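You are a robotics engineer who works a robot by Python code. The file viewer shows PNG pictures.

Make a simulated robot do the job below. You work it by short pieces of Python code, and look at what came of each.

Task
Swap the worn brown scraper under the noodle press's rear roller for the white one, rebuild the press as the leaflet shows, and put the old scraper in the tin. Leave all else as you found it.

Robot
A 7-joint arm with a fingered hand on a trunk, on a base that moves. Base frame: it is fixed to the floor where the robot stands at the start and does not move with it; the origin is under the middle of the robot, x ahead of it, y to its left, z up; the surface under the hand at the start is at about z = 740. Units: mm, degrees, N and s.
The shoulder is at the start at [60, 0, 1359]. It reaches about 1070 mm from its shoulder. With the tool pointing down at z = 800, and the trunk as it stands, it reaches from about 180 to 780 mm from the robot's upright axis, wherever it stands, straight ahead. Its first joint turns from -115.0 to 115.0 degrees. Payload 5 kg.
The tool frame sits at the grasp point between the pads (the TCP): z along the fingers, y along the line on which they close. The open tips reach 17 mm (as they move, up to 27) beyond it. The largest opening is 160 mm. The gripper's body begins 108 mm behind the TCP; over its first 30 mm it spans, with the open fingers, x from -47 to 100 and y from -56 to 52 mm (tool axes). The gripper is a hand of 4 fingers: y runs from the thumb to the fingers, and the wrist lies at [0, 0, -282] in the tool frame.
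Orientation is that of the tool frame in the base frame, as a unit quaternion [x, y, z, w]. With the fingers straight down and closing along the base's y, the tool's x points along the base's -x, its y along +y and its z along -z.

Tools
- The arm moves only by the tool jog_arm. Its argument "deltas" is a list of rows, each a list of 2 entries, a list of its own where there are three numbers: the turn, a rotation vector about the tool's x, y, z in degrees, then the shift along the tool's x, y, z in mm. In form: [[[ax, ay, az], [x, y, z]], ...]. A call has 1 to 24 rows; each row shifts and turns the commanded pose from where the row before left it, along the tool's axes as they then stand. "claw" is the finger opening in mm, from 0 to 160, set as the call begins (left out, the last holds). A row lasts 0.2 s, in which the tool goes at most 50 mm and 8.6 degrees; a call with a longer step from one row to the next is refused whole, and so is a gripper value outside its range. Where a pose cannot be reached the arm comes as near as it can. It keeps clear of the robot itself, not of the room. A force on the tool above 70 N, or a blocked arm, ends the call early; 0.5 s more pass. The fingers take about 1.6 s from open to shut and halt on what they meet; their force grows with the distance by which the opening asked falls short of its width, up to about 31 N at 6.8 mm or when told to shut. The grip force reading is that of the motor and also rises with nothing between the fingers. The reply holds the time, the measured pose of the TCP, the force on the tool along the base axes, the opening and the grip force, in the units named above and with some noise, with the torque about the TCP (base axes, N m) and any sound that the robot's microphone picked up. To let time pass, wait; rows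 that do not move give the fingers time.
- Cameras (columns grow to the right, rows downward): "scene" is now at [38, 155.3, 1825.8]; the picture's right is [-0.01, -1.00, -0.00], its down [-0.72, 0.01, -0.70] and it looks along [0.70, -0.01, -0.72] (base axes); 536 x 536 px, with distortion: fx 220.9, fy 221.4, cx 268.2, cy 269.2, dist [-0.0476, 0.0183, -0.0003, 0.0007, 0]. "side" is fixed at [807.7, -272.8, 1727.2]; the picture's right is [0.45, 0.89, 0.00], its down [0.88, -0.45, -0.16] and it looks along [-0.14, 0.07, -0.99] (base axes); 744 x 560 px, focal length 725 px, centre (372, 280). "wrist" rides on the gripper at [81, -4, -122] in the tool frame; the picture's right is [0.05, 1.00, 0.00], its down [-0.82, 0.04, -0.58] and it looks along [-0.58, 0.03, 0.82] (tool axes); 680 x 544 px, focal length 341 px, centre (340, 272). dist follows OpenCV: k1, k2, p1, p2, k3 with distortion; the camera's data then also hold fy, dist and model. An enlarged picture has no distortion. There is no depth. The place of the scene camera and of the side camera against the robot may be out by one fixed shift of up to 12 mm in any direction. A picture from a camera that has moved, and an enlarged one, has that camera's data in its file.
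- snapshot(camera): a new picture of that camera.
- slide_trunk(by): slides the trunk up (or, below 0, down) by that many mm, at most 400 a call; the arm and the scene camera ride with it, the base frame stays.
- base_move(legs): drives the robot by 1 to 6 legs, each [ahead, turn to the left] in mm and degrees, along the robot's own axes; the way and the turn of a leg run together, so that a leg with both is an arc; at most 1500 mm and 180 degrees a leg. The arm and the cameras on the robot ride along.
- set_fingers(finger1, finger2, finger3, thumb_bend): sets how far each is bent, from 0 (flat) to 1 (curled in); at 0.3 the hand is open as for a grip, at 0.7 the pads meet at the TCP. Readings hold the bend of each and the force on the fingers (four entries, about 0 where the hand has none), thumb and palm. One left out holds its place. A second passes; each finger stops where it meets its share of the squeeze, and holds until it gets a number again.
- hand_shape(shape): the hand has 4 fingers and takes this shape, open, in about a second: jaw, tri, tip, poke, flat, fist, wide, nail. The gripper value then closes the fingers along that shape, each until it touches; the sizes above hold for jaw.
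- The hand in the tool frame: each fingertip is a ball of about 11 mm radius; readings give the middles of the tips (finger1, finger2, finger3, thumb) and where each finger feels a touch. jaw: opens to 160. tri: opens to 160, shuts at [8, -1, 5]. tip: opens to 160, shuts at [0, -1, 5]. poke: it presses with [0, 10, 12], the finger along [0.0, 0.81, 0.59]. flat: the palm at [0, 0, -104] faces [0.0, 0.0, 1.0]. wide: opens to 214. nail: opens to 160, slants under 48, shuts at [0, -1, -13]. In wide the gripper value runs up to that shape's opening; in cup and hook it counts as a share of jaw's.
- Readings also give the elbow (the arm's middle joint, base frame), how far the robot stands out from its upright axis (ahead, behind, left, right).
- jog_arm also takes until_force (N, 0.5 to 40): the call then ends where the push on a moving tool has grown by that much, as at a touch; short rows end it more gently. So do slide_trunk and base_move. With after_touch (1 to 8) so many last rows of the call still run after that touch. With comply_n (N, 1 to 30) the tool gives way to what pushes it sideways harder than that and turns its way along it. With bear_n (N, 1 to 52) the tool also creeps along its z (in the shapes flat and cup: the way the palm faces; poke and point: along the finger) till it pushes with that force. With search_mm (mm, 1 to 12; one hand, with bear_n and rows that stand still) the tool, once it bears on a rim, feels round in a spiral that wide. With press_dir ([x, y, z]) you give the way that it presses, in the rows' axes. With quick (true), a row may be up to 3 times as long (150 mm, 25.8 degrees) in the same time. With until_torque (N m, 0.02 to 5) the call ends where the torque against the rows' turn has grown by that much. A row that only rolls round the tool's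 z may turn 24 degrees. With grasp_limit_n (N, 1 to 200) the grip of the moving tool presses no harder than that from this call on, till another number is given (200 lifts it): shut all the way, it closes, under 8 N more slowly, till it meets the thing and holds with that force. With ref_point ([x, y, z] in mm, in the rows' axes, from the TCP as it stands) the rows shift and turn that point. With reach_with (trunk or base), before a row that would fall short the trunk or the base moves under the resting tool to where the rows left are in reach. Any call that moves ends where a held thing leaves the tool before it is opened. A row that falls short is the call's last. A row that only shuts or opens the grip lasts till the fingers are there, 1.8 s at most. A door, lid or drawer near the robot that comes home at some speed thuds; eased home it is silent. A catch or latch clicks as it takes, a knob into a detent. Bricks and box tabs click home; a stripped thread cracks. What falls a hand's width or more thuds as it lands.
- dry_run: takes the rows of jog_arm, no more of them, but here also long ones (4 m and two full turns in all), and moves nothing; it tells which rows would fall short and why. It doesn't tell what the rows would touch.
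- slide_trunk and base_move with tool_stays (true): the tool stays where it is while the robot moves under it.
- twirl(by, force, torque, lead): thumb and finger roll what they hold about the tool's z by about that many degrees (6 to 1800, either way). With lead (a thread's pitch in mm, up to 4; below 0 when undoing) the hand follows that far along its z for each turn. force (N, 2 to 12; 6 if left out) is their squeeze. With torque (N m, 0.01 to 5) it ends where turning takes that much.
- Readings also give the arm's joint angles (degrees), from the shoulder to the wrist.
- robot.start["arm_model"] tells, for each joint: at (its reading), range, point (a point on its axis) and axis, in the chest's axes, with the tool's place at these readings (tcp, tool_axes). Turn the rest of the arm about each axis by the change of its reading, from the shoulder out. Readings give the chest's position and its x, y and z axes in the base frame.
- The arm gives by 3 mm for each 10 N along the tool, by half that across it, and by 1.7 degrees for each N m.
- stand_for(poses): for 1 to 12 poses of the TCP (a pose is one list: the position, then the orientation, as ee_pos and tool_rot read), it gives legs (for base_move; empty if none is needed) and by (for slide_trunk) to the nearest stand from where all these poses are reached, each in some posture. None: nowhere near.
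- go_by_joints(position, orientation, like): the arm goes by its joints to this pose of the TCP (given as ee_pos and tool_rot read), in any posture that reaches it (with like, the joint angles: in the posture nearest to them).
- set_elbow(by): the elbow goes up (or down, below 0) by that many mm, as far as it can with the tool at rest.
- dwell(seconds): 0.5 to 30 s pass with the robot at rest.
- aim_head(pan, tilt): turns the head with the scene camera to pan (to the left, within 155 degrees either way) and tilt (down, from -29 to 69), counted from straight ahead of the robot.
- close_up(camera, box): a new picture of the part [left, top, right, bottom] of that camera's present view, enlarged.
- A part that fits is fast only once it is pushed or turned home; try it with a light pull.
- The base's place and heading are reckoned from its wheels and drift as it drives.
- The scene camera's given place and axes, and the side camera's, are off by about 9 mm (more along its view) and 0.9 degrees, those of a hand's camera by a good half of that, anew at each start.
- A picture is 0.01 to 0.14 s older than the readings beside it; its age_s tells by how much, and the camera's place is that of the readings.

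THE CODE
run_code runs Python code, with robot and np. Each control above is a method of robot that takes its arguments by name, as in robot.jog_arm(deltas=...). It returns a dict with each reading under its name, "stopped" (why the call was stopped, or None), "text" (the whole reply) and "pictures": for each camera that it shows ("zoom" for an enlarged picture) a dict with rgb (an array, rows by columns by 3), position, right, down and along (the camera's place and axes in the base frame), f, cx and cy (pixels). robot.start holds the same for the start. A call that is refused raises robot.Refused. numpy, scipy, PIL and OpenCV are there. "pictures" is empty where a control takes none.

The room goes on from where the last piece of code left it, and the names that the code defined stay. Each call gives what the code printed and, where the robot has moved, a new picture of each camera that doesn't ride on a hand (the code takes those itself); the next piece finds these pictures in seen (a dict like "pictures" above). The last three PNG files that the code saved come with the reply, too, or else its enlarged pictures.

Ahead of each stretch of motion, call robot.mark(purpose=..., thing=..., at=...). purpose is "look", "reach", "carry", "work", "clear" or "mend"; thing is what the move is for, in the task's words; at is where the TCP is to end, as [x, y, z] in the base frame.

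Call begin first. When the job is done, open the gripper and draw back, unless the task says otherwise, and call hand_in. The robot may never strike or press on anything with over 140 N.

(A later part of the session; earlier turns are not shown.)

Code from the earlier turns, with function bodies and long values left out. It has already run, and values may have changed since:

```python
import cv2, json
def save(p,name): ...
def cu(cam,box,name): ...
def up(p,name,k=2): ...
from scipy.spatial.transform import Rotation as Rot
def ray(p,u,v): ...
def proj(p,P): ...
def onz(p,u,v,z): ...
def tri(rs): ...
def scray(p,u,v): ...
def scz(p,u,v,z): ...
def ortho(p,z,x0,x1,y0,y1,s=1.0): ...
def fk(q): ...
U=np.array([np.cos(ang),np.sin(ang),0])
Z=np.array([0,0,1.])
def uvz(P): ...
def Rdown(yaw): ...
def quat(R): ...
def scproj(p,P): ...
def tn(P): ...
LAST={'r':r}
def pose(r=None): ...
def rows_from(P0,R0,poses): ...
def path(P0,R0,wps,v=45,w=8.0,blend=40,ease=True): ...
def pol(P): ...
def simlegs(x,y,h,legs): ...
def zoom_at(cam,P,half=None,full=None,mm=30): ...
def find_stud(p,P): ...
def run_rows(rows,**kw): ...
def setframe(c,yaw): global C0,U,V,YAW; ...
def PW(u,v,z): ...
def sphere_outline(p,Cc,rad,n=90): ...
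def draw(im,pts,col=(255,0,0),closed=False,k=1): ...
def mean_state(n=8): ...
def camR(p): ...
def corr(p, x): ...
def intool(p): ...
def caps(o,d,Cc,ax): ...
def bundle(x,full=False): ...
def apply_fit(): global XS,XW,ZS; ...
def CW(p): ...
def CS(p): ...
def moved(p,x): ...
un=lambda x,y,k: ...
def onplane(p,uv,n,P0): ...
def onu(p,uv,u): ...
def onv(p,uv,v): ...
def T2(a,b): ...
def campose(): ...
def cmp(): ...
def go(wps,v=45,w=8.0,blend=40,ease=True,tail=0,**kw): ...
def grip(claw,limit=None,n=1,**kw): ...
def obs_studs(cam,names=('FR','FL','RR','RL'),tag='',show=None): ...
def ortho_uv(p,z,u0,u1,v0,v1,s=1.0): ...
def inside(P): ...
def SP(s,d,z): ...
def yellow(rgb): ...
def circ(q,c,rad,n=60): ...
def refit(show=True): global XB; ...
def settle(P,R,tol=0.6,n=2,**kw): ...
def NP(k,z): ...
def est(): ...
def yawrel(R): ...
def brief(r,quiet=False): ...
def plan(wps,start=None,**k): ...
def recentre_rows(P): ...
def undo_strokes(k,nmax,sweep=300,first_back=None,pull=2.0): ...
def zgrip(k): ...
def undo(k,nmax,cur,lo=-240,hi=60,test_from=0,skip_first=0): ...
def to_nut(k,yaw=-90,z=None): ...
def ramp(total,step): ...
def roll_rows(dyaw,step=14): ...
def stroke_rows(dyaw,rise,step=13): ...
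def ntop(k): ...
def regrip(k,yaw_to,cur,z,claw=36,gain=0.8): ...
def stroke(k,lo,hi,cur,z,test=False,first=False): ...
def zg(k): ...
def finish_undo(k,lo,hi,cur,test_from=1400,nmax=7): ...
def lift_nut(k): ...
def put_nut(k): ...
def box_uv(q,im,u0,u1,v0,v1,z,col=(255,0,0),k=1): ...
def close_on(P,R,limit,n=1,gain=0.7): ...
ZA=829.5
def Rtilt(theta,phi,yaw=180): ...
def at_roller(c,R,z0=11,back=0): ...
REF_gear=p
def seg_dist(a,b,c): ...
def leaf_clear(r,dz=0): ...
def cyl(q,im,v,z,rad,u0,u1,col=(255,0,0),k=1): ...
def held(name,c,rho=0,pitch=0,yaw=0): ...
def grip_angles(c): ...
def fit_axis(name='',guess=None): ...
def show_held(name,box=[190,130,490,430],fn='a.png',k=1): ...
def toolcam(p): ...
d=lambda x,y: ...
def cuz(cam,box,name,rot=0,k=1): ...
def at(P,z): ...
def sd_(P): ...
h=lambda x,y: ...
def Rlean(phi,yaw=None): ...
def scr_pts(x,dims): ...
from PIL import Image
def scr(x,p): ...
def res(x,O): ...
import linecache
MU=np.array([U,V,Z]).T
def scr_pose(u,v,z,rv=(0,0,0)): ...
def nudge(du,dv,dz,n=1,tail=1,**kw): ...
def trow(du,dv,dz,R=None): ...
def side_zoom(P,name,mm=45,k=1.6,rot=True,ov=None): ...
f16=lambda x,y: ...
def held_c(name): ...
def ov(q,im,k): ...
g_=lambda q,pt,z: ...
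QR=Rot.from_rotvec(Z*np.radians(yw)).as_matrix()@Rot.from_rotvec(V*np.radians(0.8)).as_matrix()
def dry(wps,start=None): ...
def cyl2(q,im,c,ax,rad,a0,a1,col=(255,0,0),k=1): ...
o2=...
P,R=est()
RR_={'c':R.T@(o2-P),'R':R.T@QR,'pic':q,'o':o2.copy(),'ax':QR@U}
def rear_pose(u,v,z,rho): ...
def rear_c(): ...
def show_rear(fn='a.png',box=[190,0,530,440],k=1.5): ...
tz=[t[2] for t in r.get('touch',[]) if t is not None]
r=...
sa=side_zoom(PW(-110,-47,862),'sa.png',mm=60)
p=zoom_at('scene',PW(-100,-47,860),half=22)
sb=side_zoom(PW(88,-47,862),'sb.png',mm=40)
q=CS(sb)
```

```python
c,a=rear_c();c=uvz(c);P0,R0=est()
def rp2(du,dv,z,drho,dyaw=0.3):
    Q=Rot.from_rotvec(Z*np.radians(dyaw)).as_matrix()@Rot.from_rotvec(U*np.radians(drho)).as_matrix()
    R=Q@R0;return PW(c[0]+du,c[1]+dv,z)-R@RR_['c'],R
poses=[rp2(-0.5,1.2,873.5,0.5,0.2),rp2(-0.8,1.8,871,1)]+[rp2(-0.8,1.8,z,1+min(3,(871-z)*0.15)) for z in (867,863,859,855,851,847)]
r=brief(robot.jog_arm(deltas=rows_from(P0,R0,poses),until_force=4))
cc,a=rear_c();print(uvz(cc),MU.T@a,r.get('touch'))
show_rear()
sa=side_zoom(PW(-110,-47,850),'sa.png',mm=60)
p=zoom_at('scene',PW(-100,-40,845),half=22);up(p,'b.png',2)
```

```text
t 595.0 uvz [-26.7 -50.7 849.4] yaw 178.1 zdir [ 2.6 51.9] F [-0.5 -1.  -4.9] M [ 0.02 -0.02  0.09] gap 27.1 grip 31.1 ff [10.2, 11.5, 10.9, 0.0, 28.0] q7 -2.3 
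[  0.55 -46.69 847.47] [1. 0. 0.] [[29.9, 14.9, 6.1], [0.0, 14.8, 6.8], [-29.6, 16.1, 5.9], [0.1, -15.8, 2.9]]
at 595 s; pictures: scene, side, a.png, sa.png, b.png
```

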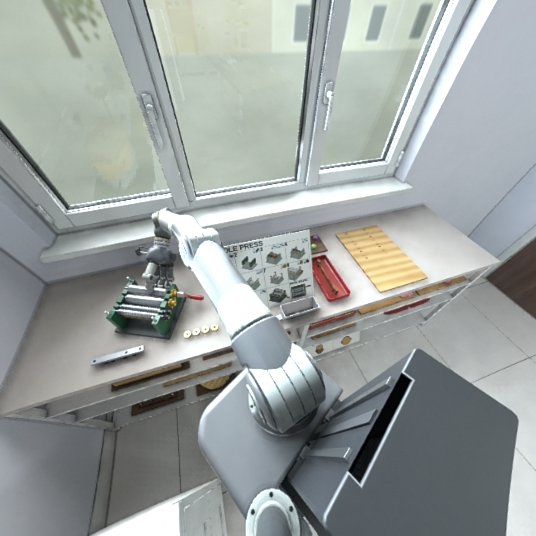

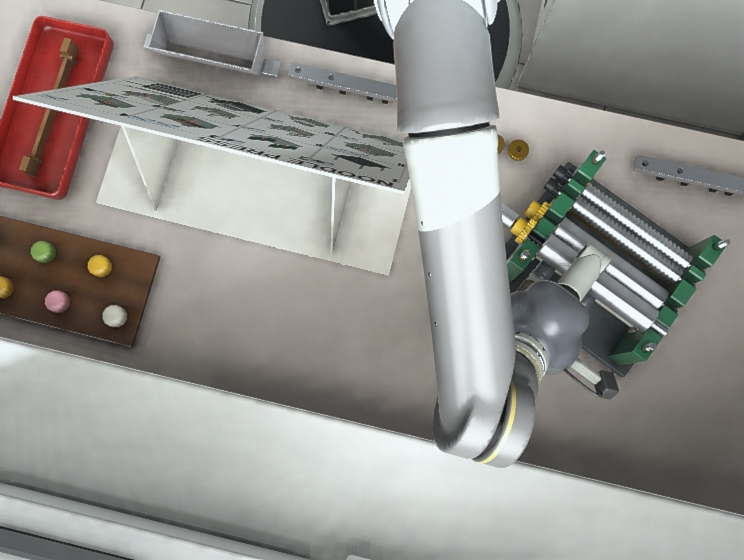

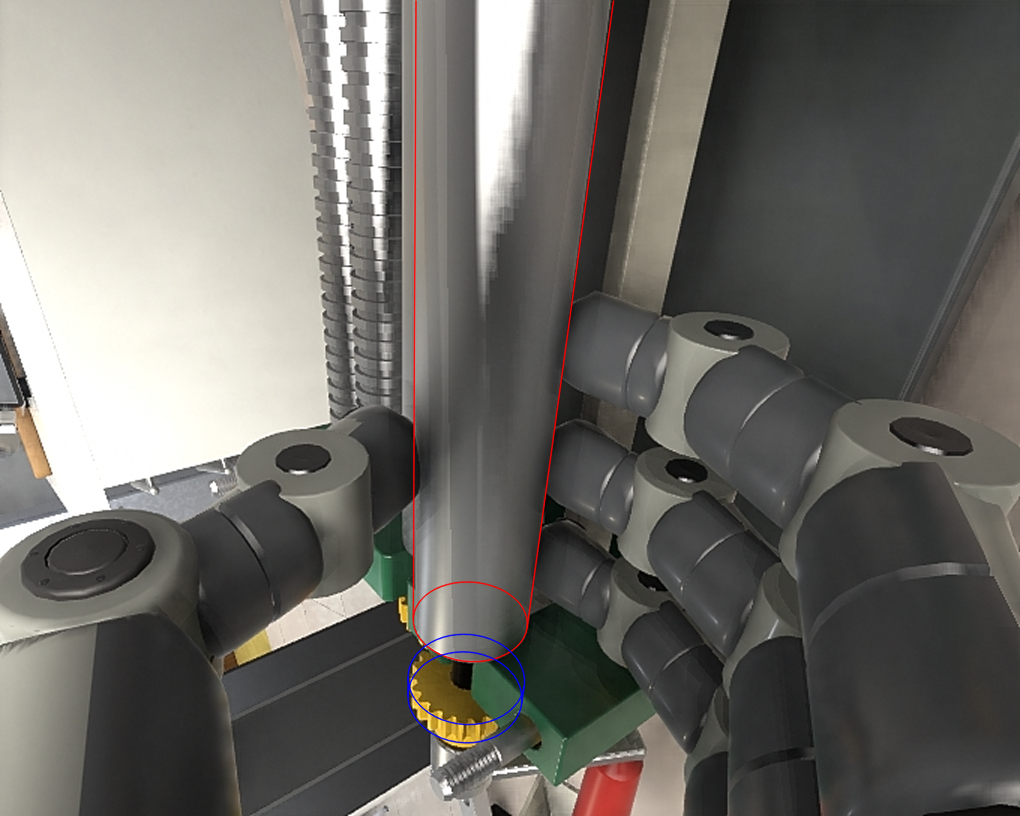

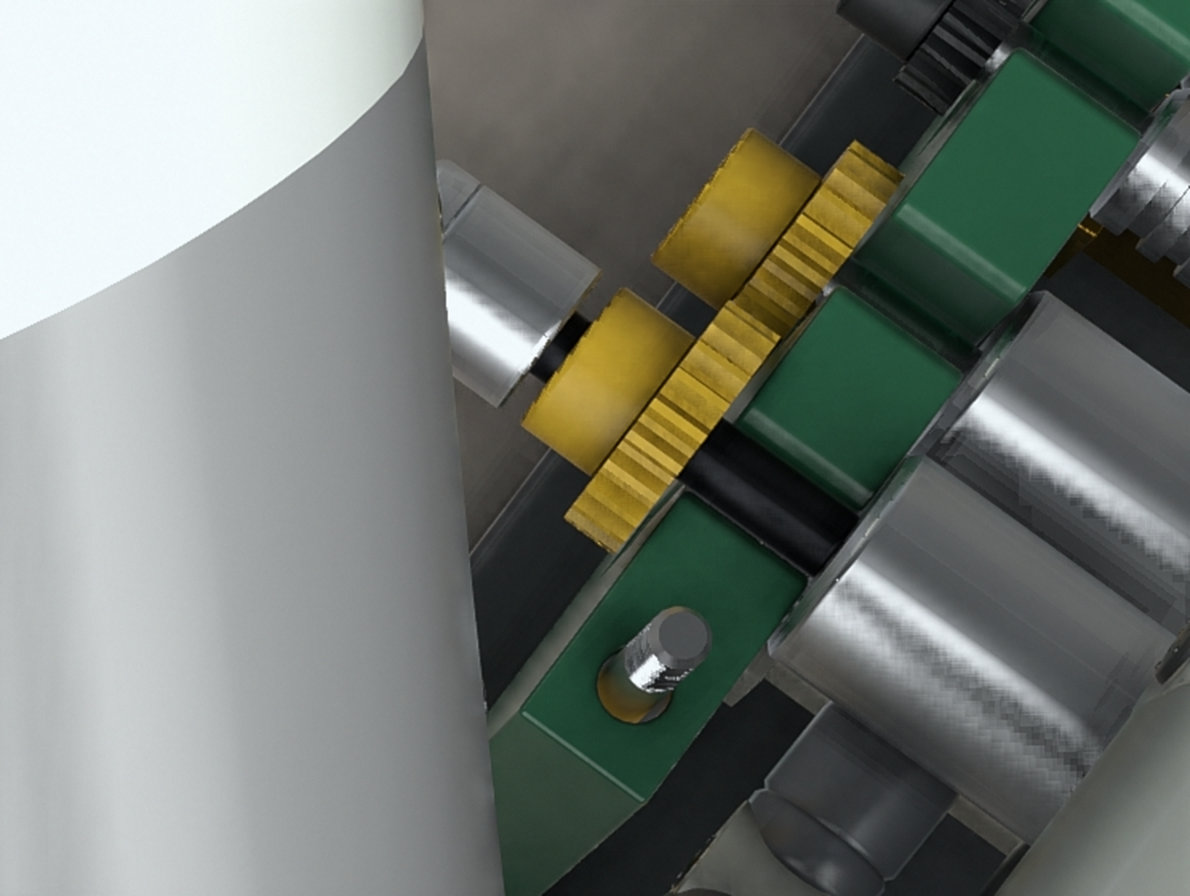

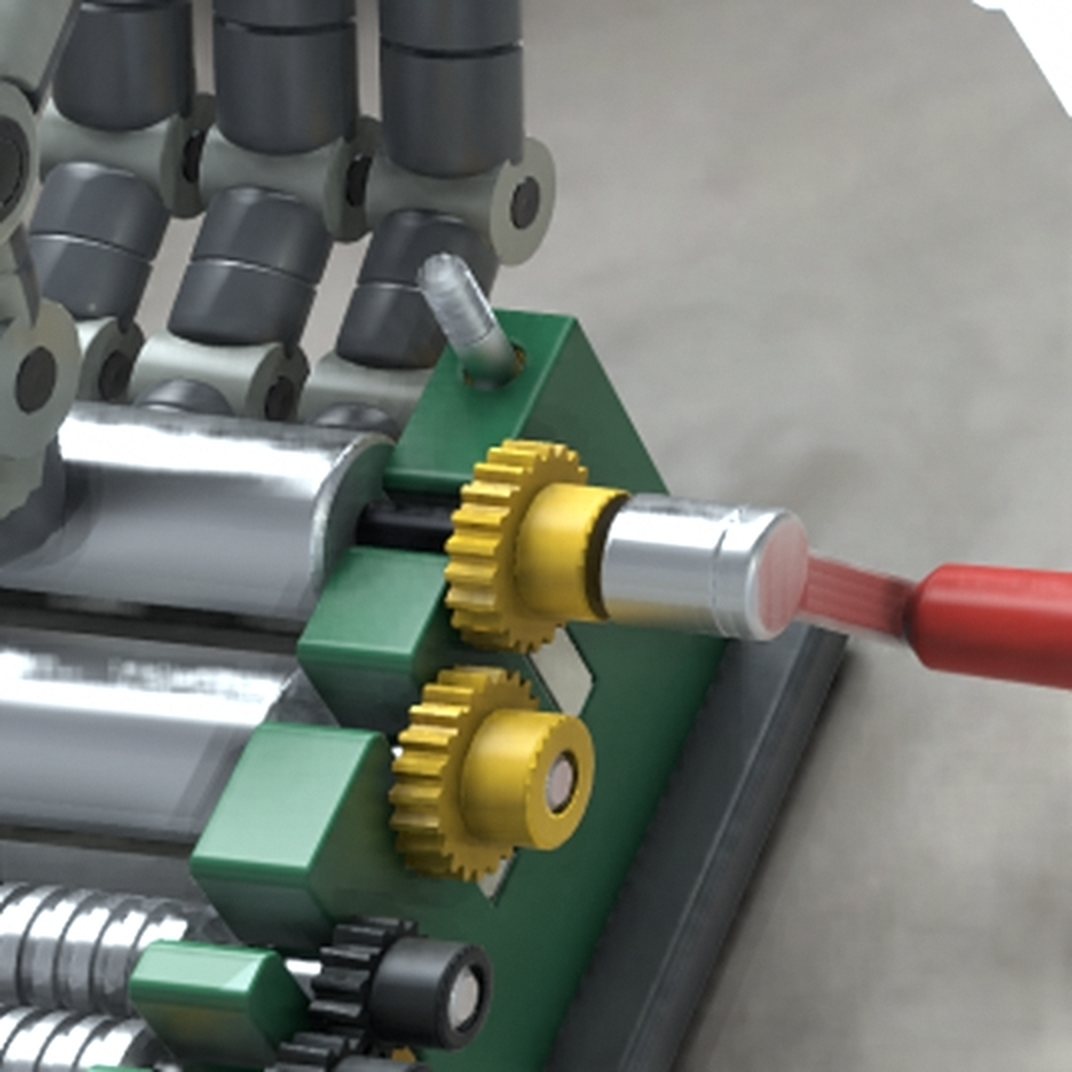

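```python
P,R=est()
rows=[trow(0,-0.3,-3,R)]+[trow(0,0,-2.5,R)]*6
r=brief(robot.jog_arm(deltas=rows,until_force=4))
cc,a=rear_c();print(uvz(cc),MU.T@a,r.get('touch'))
show_rear()
sa=side_zoom(PW(-110,-40,835),'sa.png',mm=60)
p=zoom_at('scene',PW(-100,-40,835),half=22);up(p,'b.png',2)
```

```text
t 596.4 uvz [-26.4 -50.1 843.2] yaw 178.2 zdir [ 2.5 51.8] F [ 1.7 -3.8 -5.5] M [-0.06 -0.03  0.06] gap 26.5 grip 30.9 ff [10.6, 11.7, 12.7, 0.0, 27.6] q7 -2.2 STOP stopped in row 4: the force on the tool changed by as much as was aske
[  0.82 -46.03 841.25] [1. 0. 0.] [[29.4, 14.7, 6.3], [0.4, 15.2, 7.0], [-30.4, 16.3, 6.4], [-0.5, -16.2, 3.0]]
at 596 s; pictures: scene, side, a.png, sa.png, b.png
```

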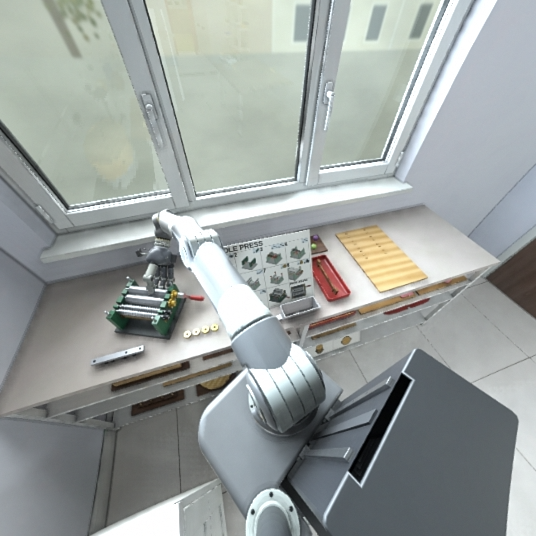

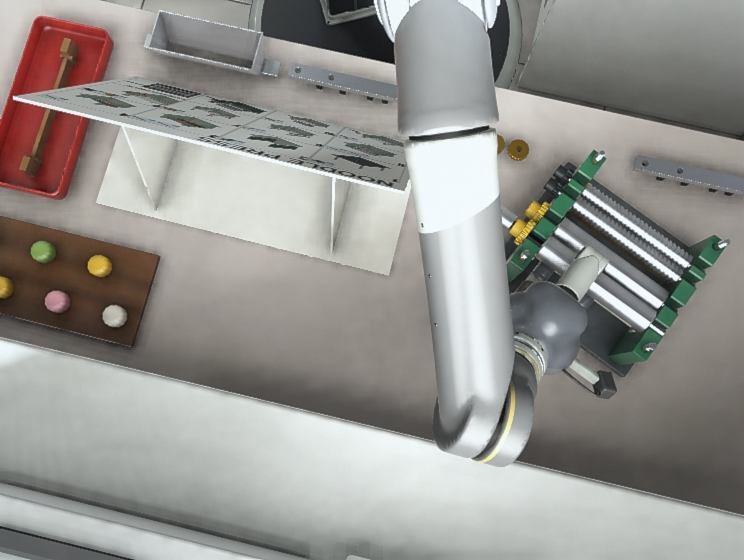

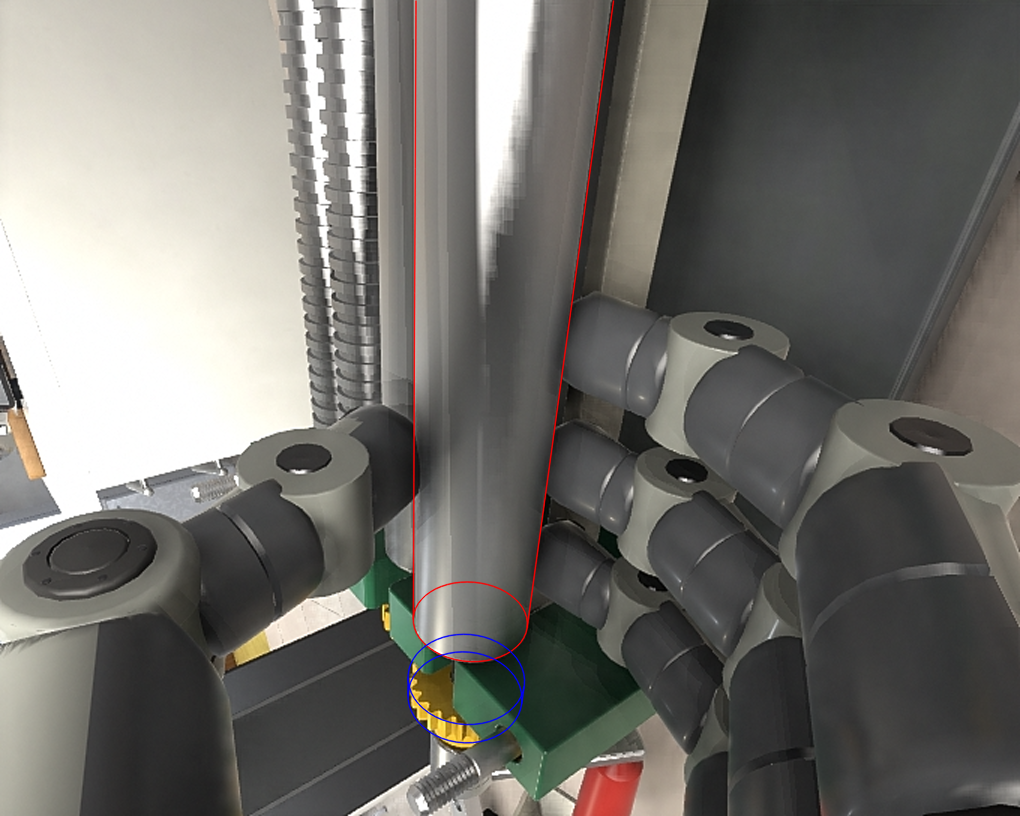

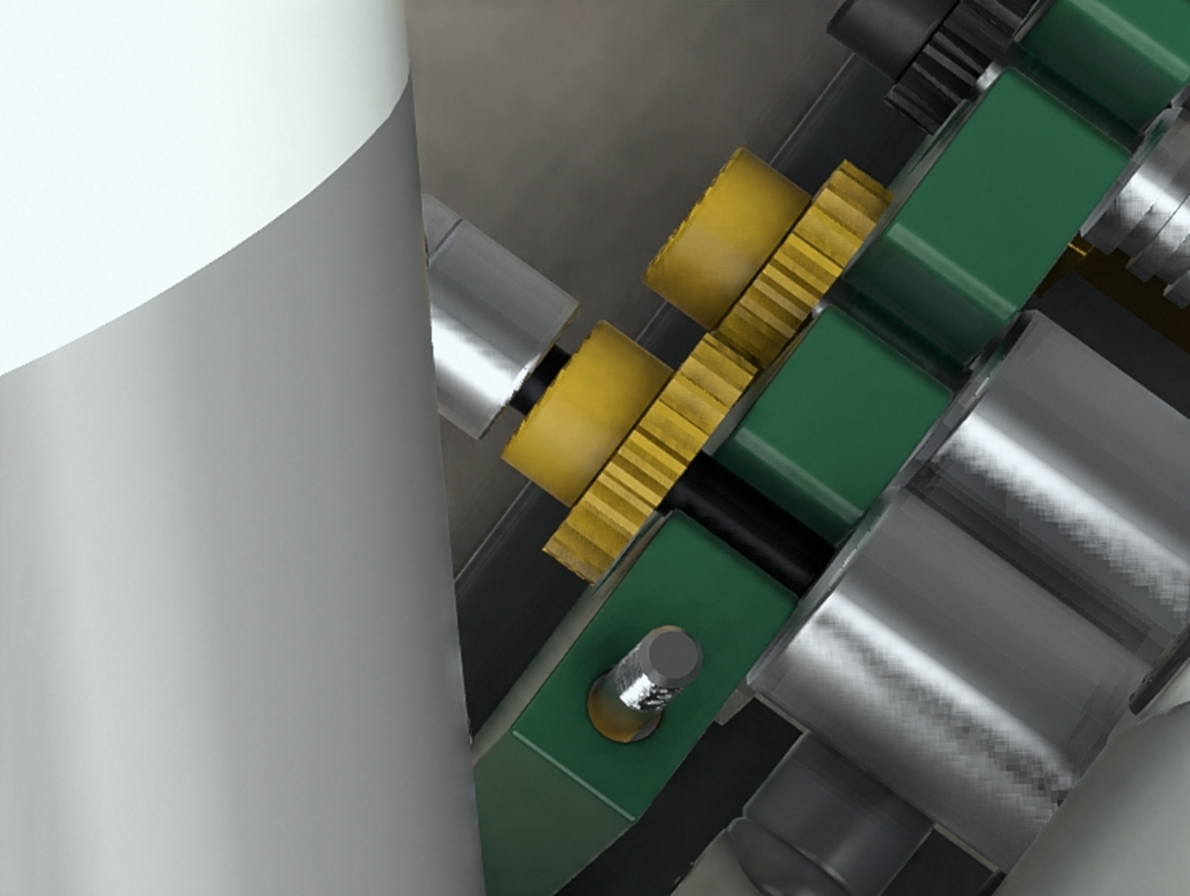

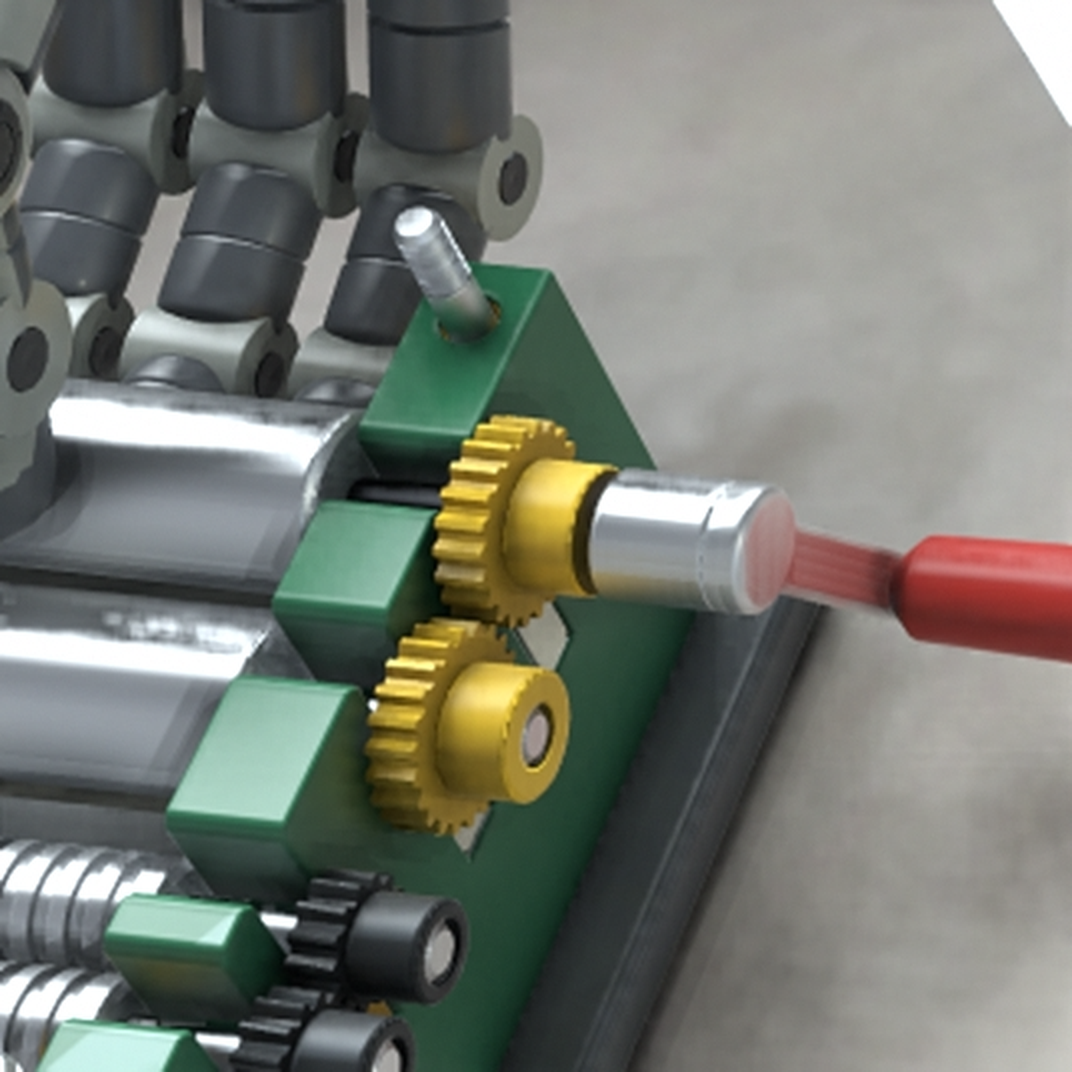

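```python
P,R=est()
rows=[trow(-0.2,-1.0,-1,R),trow(0,-0.5,-2,R)]+[trow(0,-0.1,-2,R)]*5
r=brief(robot.jog_arm(deltas=rows,until_force=6))
cc,a=rear_c();print(uvz(cc),MU.T@a,r.get('touch'))
show_rear()
p=zoom_at('scene',PW(-70,-40,835),half=26);up(p,'b.png',2)
```

```text
t 597.7 uvz [-25.4 -50.4 842.4] yaw 178.1 zdir [ 2.5 51.7] F [ 0.7 -0.6 -3.6] M [-0.04  0.08  0.07] gap 26.4 grip 30.9 ff [9.7, 10.6, 13.1, 0.0, 27.5] q7 -2.4 STOP stopped in row 4: the force on the tool changed by as much as was aske
[  1.87 -46.34 840.37] [ 1.  0. -0.] [[30.3, 15.0, 6.1], [-0.9, 14.4, 7.2], [-30.5, 15.5, 6.9], [0.9, -16.3, 2.8]]
at 598 s; pictures: scene, side, a.png, b.png
```

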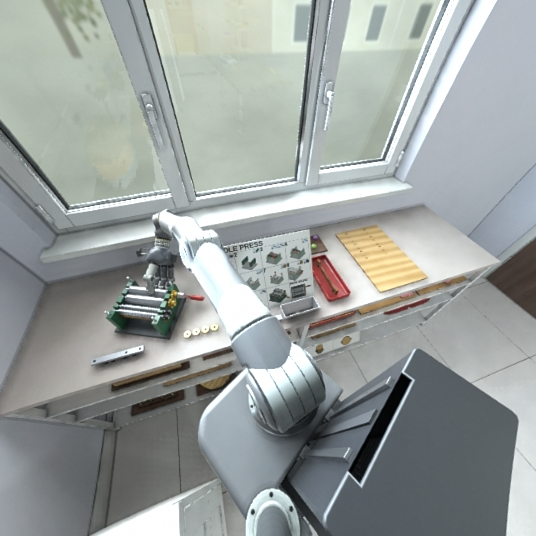

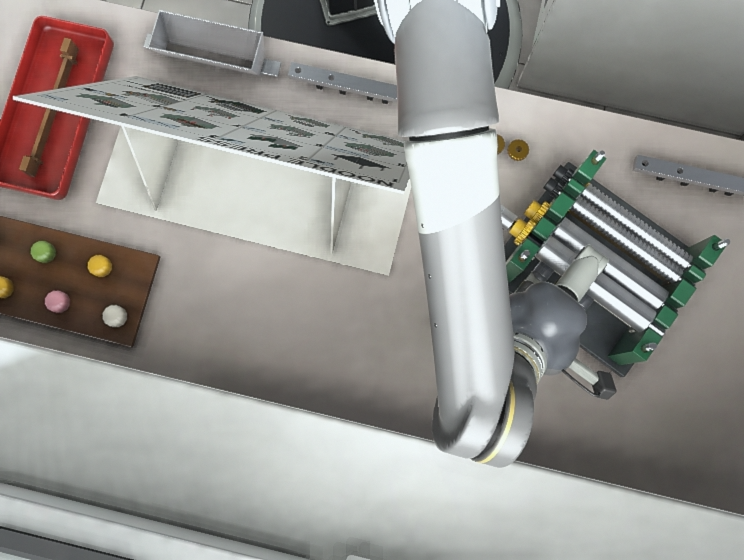

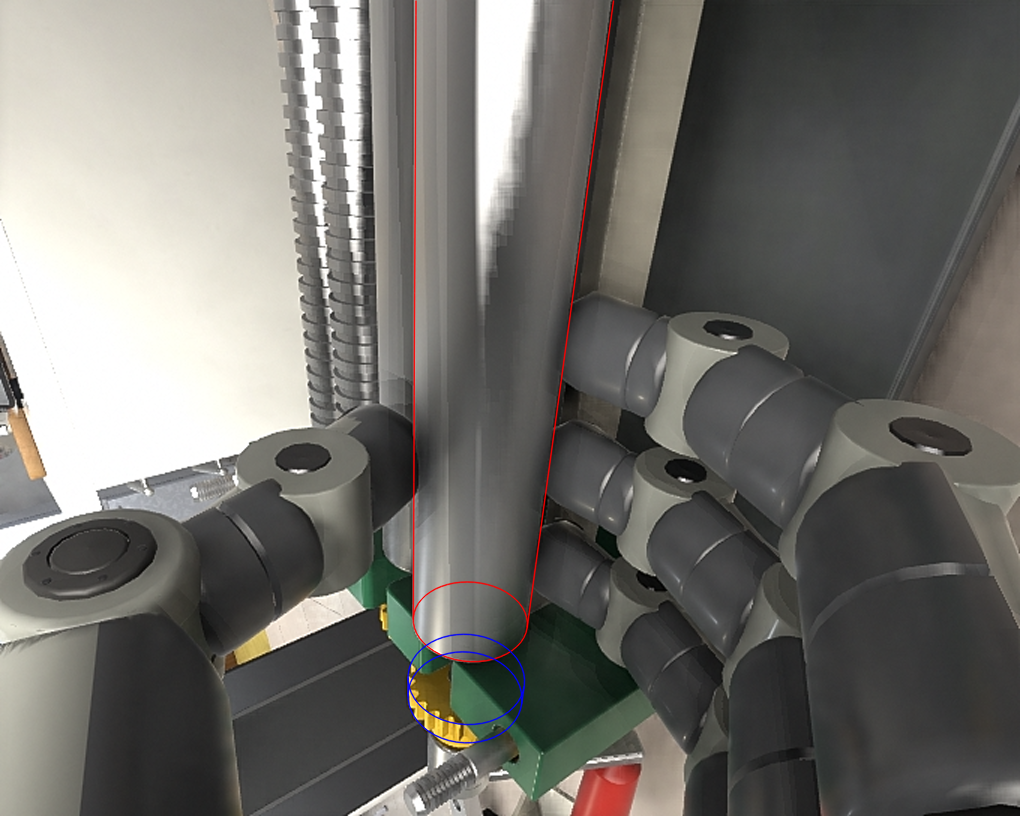

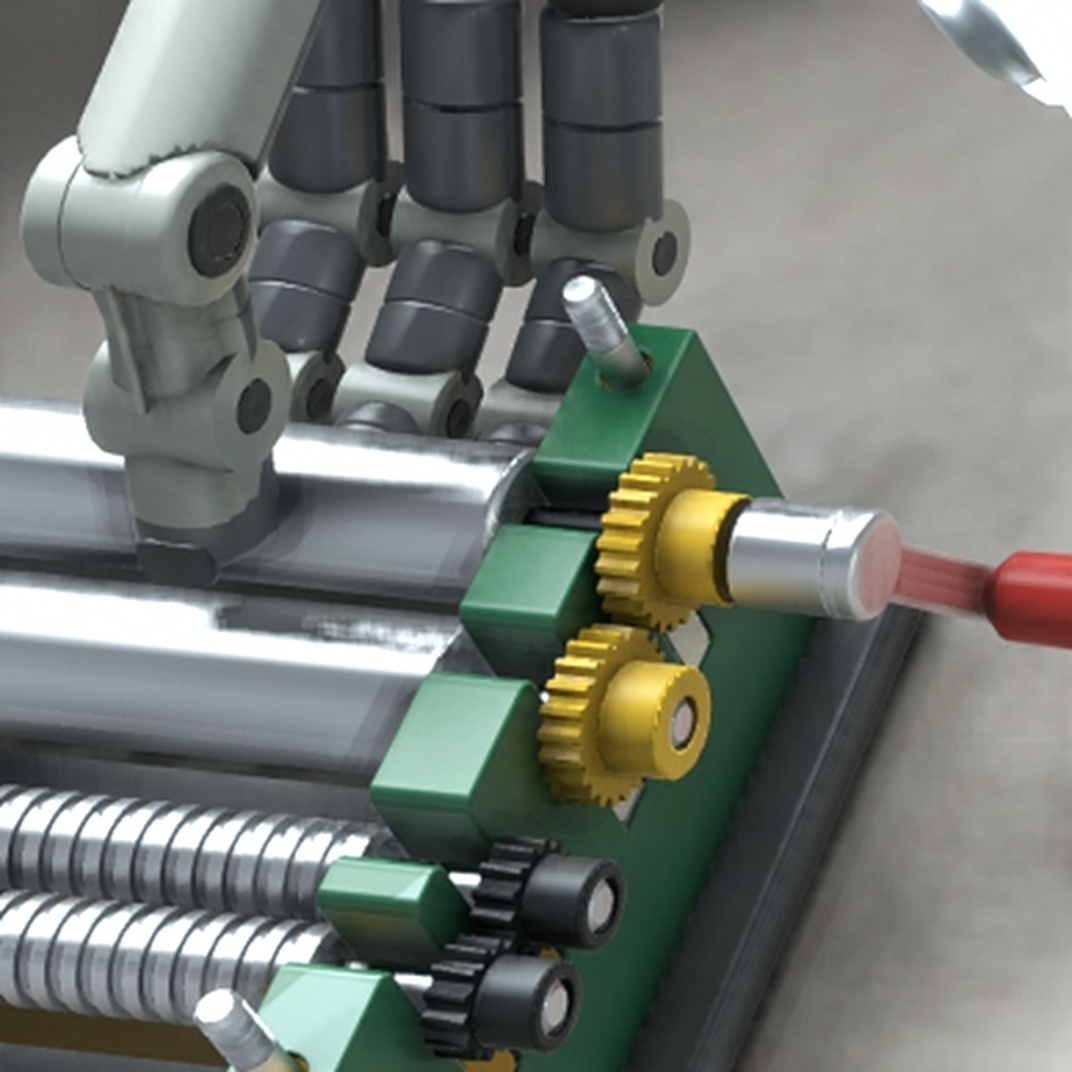

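```python
robot.mark(purpose='clear',thing='rear roller',at=(LAST['P']-LAST['R'][:,2]*22).tolist())
zr=lambda s,y=0:[[0,0,0],[0,y,-s]]
r=brief(robot.jog_arm(deltas=[zr(0.8),zr(1.5),zr(2),zr(2.5),zr(2.5)],claw=33))
r=brief(robot.jog_arm(deltas=[zr(3,0.5),zr(4,1),zr(5,1)],claw=42))
w=robot.snapshot(camera='wrist')['pictures']['wrist']
im=np.array(Image.fromarray(w['rgb']).resize((1360,1088),Image.LANCZOS));q=CW(w)
cyl(q,im,-47,ZA,16,-76.5,79.5,k=2);Image.fromarray(im).save('w.png')
pz=robot.close_up(camera='side',box=REF_gear.get('box',[474,172,564,240]))['pictures']['zoom'] if False else None
sa=side_zoom(PW(-125,-35,829),'sa.png',mm=70)
p=zoom_at('scene',PW(-100,-40,825),half=26);up(p,'b.png',2)
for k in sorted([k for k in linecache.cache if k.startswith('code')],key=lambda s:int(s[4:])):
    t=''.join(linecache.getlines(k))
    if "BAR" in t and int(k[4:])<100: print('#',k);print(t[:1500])
```

```text
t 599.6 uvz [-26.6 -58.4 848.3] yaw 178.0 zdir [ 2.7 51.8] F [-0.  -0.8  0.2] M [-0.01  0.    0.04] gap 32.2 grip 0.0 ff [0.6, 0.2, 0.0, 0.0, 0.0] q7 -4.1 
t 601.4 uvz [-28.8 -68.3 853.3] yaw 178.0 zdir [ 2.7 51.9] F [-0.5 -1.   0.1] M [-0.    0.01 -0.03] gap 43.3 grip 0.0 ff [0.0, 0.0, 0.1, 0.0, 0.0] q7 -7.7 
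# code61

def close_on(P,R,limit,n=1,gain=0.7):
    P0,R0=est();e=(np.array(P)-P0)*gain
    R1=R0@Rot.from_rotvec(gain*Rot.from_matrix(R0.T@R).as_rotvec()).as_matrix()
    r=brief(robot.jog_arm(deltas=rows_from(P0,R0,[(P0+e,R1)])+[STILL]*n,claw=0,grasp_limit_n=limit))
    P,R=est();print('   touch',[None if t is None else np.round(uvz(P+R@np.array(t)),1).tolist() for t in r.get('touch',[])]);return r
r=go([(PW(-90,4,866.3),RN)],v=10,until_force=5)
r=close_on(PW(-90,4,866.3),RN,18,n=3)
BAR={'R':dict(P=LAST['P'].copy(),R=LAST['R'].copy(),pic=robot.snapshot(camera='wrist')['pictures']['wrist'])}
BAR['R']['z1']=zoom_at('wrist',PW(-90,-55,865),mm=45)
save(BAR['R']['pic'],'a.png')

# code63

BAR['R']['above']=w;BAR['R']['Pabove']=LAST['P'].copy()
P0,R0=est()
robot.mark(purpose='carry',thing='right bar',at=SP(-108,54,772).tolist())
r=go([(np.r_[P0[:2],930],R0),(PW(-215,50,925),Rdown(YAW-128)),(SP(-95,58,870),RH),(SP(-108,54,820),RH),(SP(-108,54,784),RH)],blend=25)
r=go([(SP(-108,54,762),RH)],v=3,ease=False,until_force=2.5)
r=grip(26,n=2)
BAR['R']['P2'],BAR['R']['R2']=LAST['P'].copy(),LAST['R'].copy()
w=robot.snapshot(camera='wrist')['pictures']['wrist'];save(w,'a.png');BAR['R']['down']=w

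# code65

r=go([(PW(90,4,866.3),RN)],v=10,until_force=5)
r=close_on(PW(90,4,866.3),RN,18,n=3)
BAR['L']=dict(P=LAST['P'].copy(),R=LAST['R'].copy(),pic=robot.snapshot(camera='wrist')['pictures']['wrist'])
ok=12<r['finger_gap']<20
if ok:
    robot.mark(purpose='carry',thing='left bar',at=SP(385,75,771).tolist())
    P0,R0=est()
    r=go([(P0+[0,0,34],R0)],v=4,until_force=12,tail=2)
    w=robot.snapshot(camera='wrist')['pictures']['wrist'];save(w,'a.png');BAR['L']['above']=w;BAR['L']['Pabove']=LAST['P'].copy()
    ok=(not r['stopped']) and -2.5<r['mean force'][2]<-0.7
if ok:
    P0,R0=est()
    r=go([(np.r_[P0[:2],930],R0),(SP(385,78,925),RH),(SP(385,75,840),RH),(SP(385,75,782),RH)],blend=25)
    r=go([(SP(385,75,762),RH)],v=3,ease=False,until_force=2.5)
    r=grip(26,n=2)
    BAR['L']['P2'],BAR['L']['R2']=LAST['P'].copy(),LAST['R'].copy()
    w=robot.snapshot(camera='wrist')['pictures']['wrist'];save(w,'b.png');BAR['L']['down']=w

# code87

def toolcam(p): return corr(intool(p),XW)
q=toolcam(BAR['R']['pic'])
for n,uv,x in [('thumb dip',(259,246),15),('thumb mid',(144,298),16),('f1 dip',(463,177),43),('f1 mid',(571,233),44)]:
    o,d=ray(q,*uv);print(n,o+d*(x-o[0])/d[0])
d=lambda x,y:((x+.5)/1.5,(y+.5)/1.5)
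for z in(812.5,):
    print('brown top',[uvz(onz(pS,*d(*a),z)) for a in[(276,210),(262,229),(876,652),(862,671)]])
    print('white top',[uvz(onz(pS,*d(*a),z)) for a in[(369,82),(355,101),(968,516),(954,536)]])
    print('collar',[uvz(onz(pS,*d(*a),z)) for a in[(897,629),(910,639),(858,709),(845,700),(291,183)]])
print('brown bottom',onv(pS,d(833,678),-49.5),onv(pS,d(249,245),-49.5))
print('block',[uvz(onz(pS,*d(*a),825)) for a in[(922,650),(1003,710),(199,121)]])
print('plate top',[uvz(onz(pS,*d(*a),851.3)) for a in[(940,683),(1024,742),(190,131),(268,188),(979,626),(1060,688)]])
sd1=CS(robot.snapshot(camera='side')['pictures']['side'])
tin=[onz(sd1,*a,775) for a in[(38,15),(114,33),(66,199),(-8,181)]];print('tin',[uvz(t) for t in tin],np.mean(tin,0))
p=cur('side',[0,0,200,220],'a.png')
at 601 s; pictures: scene, side, w.png, sa.png, b.png
```

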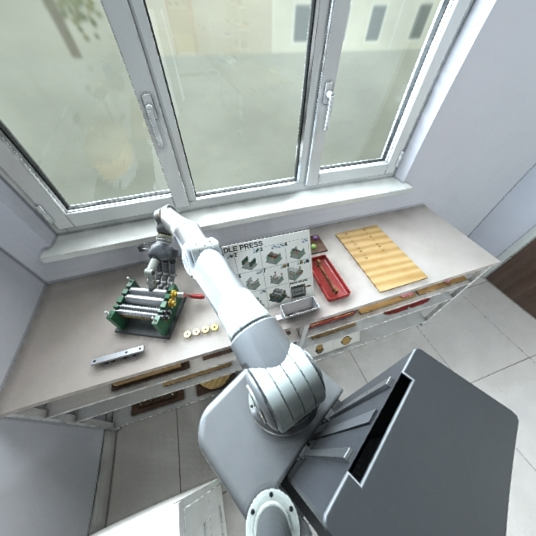

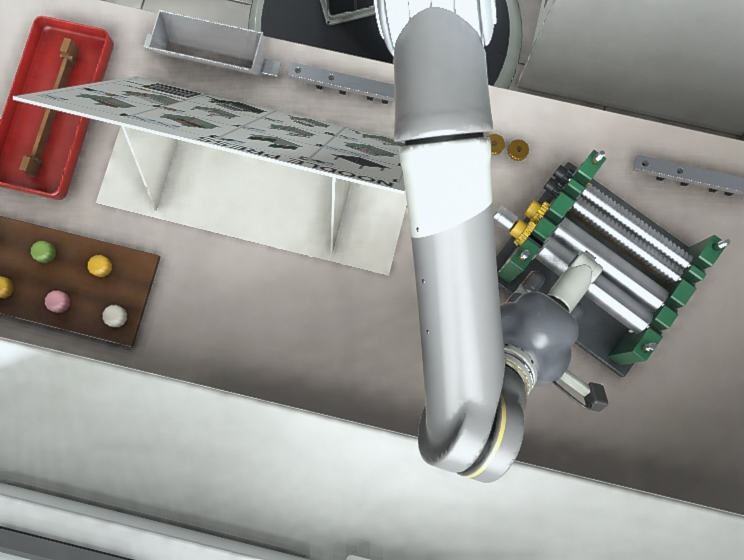

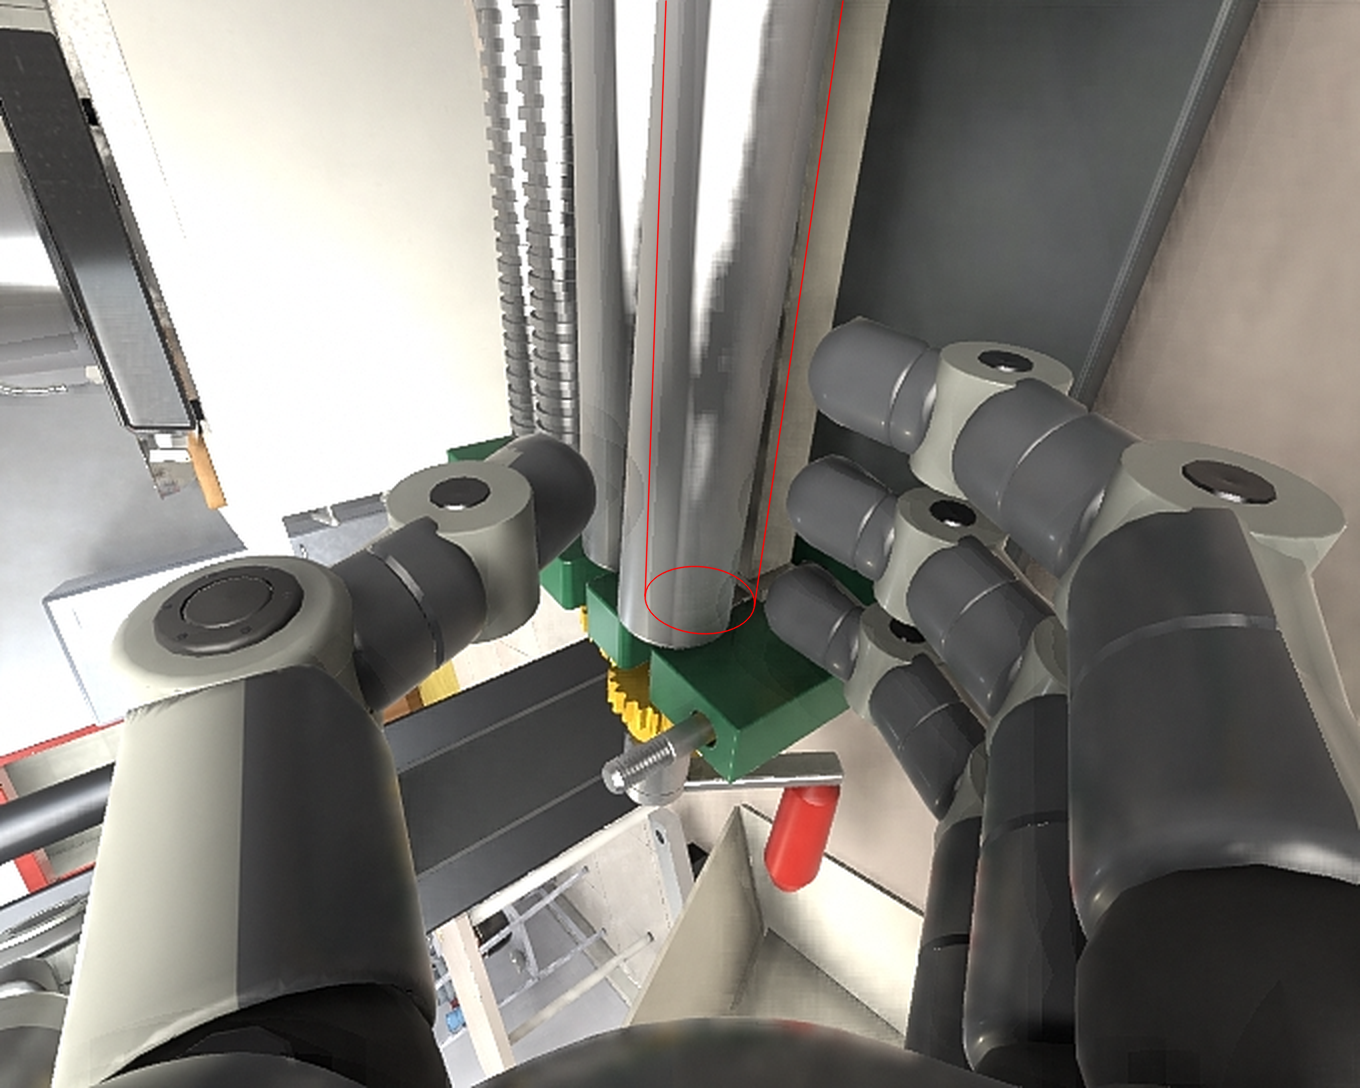

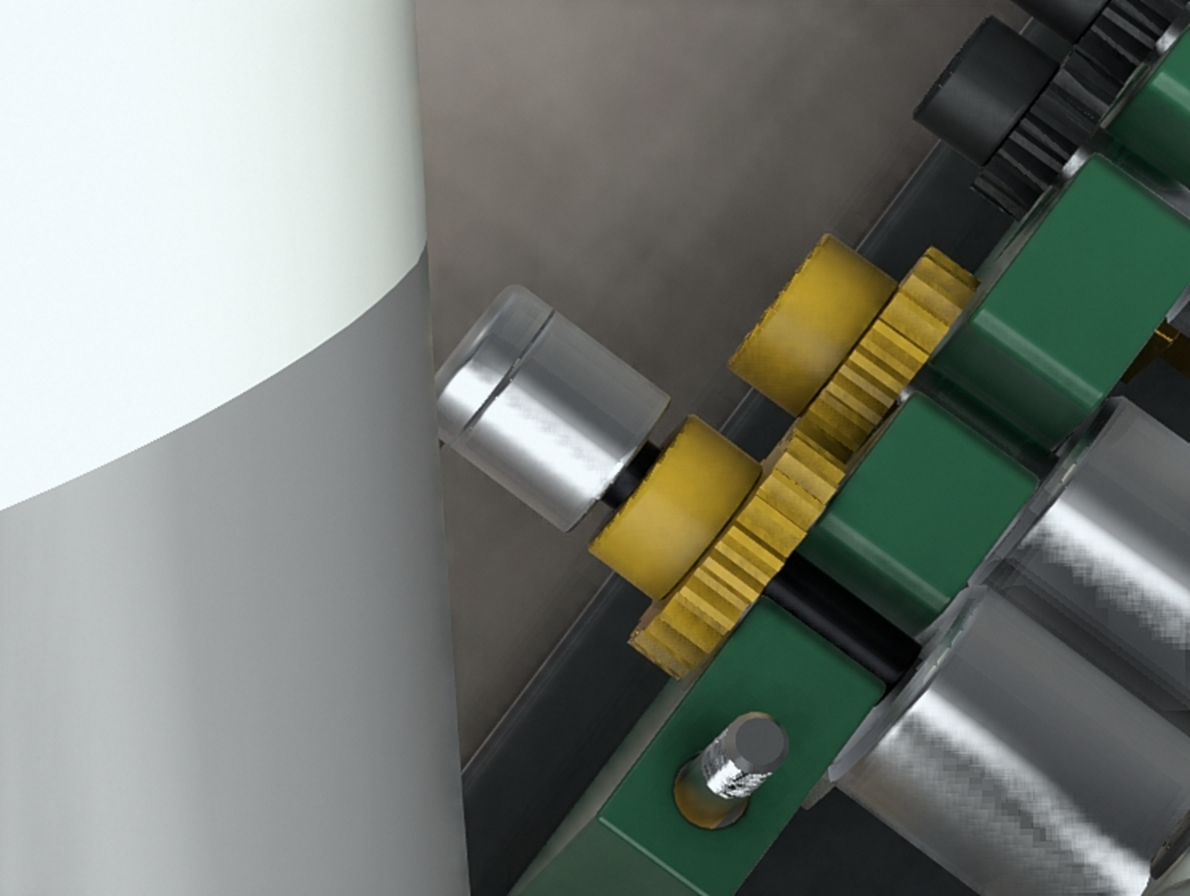

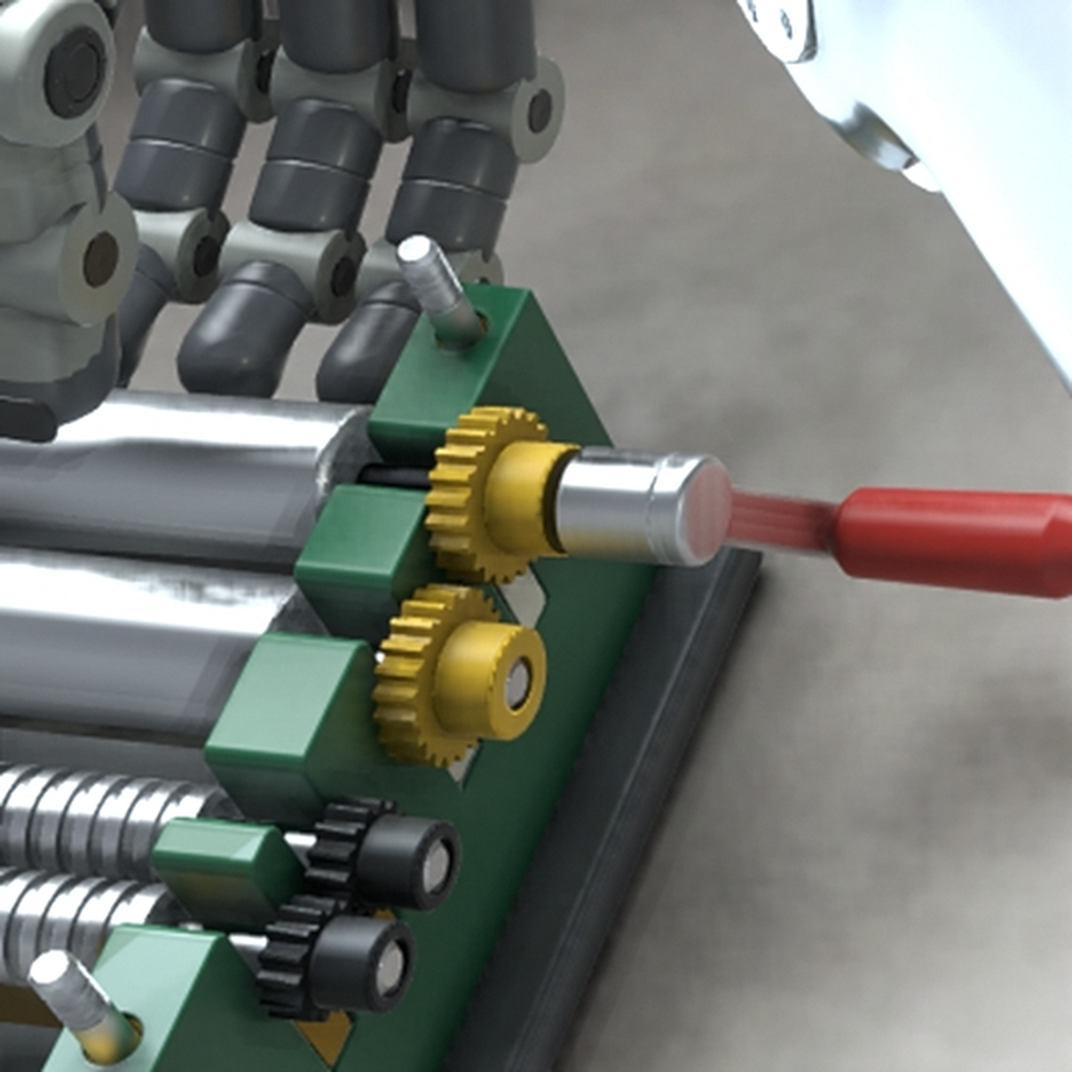

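```python
r=LAST['r'];print(r['joint angles'],r['fingertips'])
P,R=est()
ft=np.array(r['fingertips'],float)
if np.abs(ft).max()>300: ft=(ft-P)@R
print(np.round(ft,1),[np.round(uvz(P+R@t),1) for t in ft])
th=ft[3]
def ballpose(v,z,u=-27): return PW(u,v,z)-R@th,R
_=dry([ballpose(-38.6,866),ballpose(-38.6,861),ballpose(-44,858),ballpose(-50,855)])
sb=side_zoom(PW(88,-40,835),'sb.png',mm=40)
p=zoom_at('scene',PW(-105,-30,835),half=9);up(p,'b.png',2)
p=cuz('wrist',[280,300,370,390],'a.png',k=1.5)
```

```text
[13.9, 85.2, 12.8, 24.3, -28.4, 137.9, -7.7] [[30.1, 31.6, 5.5], [-0.6, 31.2, 6.3], [-29.9, 31.2, 6.7], [-0.2, -33.2, 4.0]]
[[ 30.1  31.6   5.5]
 [ -0.6  31.2   6.3]
 [-29.9  31.2   6.7]
 [ -0.2 -33.2   4. ]] [array([  1.7, -84.4, 825.9]), array([-28.9, -82.5, 824.8]), array([-58.2, -81.2, 823.6]), array([-28.9, -44.7, 876.9])]
would fall short: row 4 (row 4: the arm is stretched; short by 5.0 mm and 0.0 degrees; the last pose is in reach with the trunk moved by -50.0 mm; with reach_with the robot looks for a place from which the rows are in reach)
fingertips at the last pose, as now bent (base frame): [[831.0, -12.0, 802.0], [803.0, -23.0, 801.0], [775.0, -34.0, 801.0], [787.0, 12.0, 854.0]]
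at 601 s; pictures: scene, side, sb.png, b.png, a.png
```

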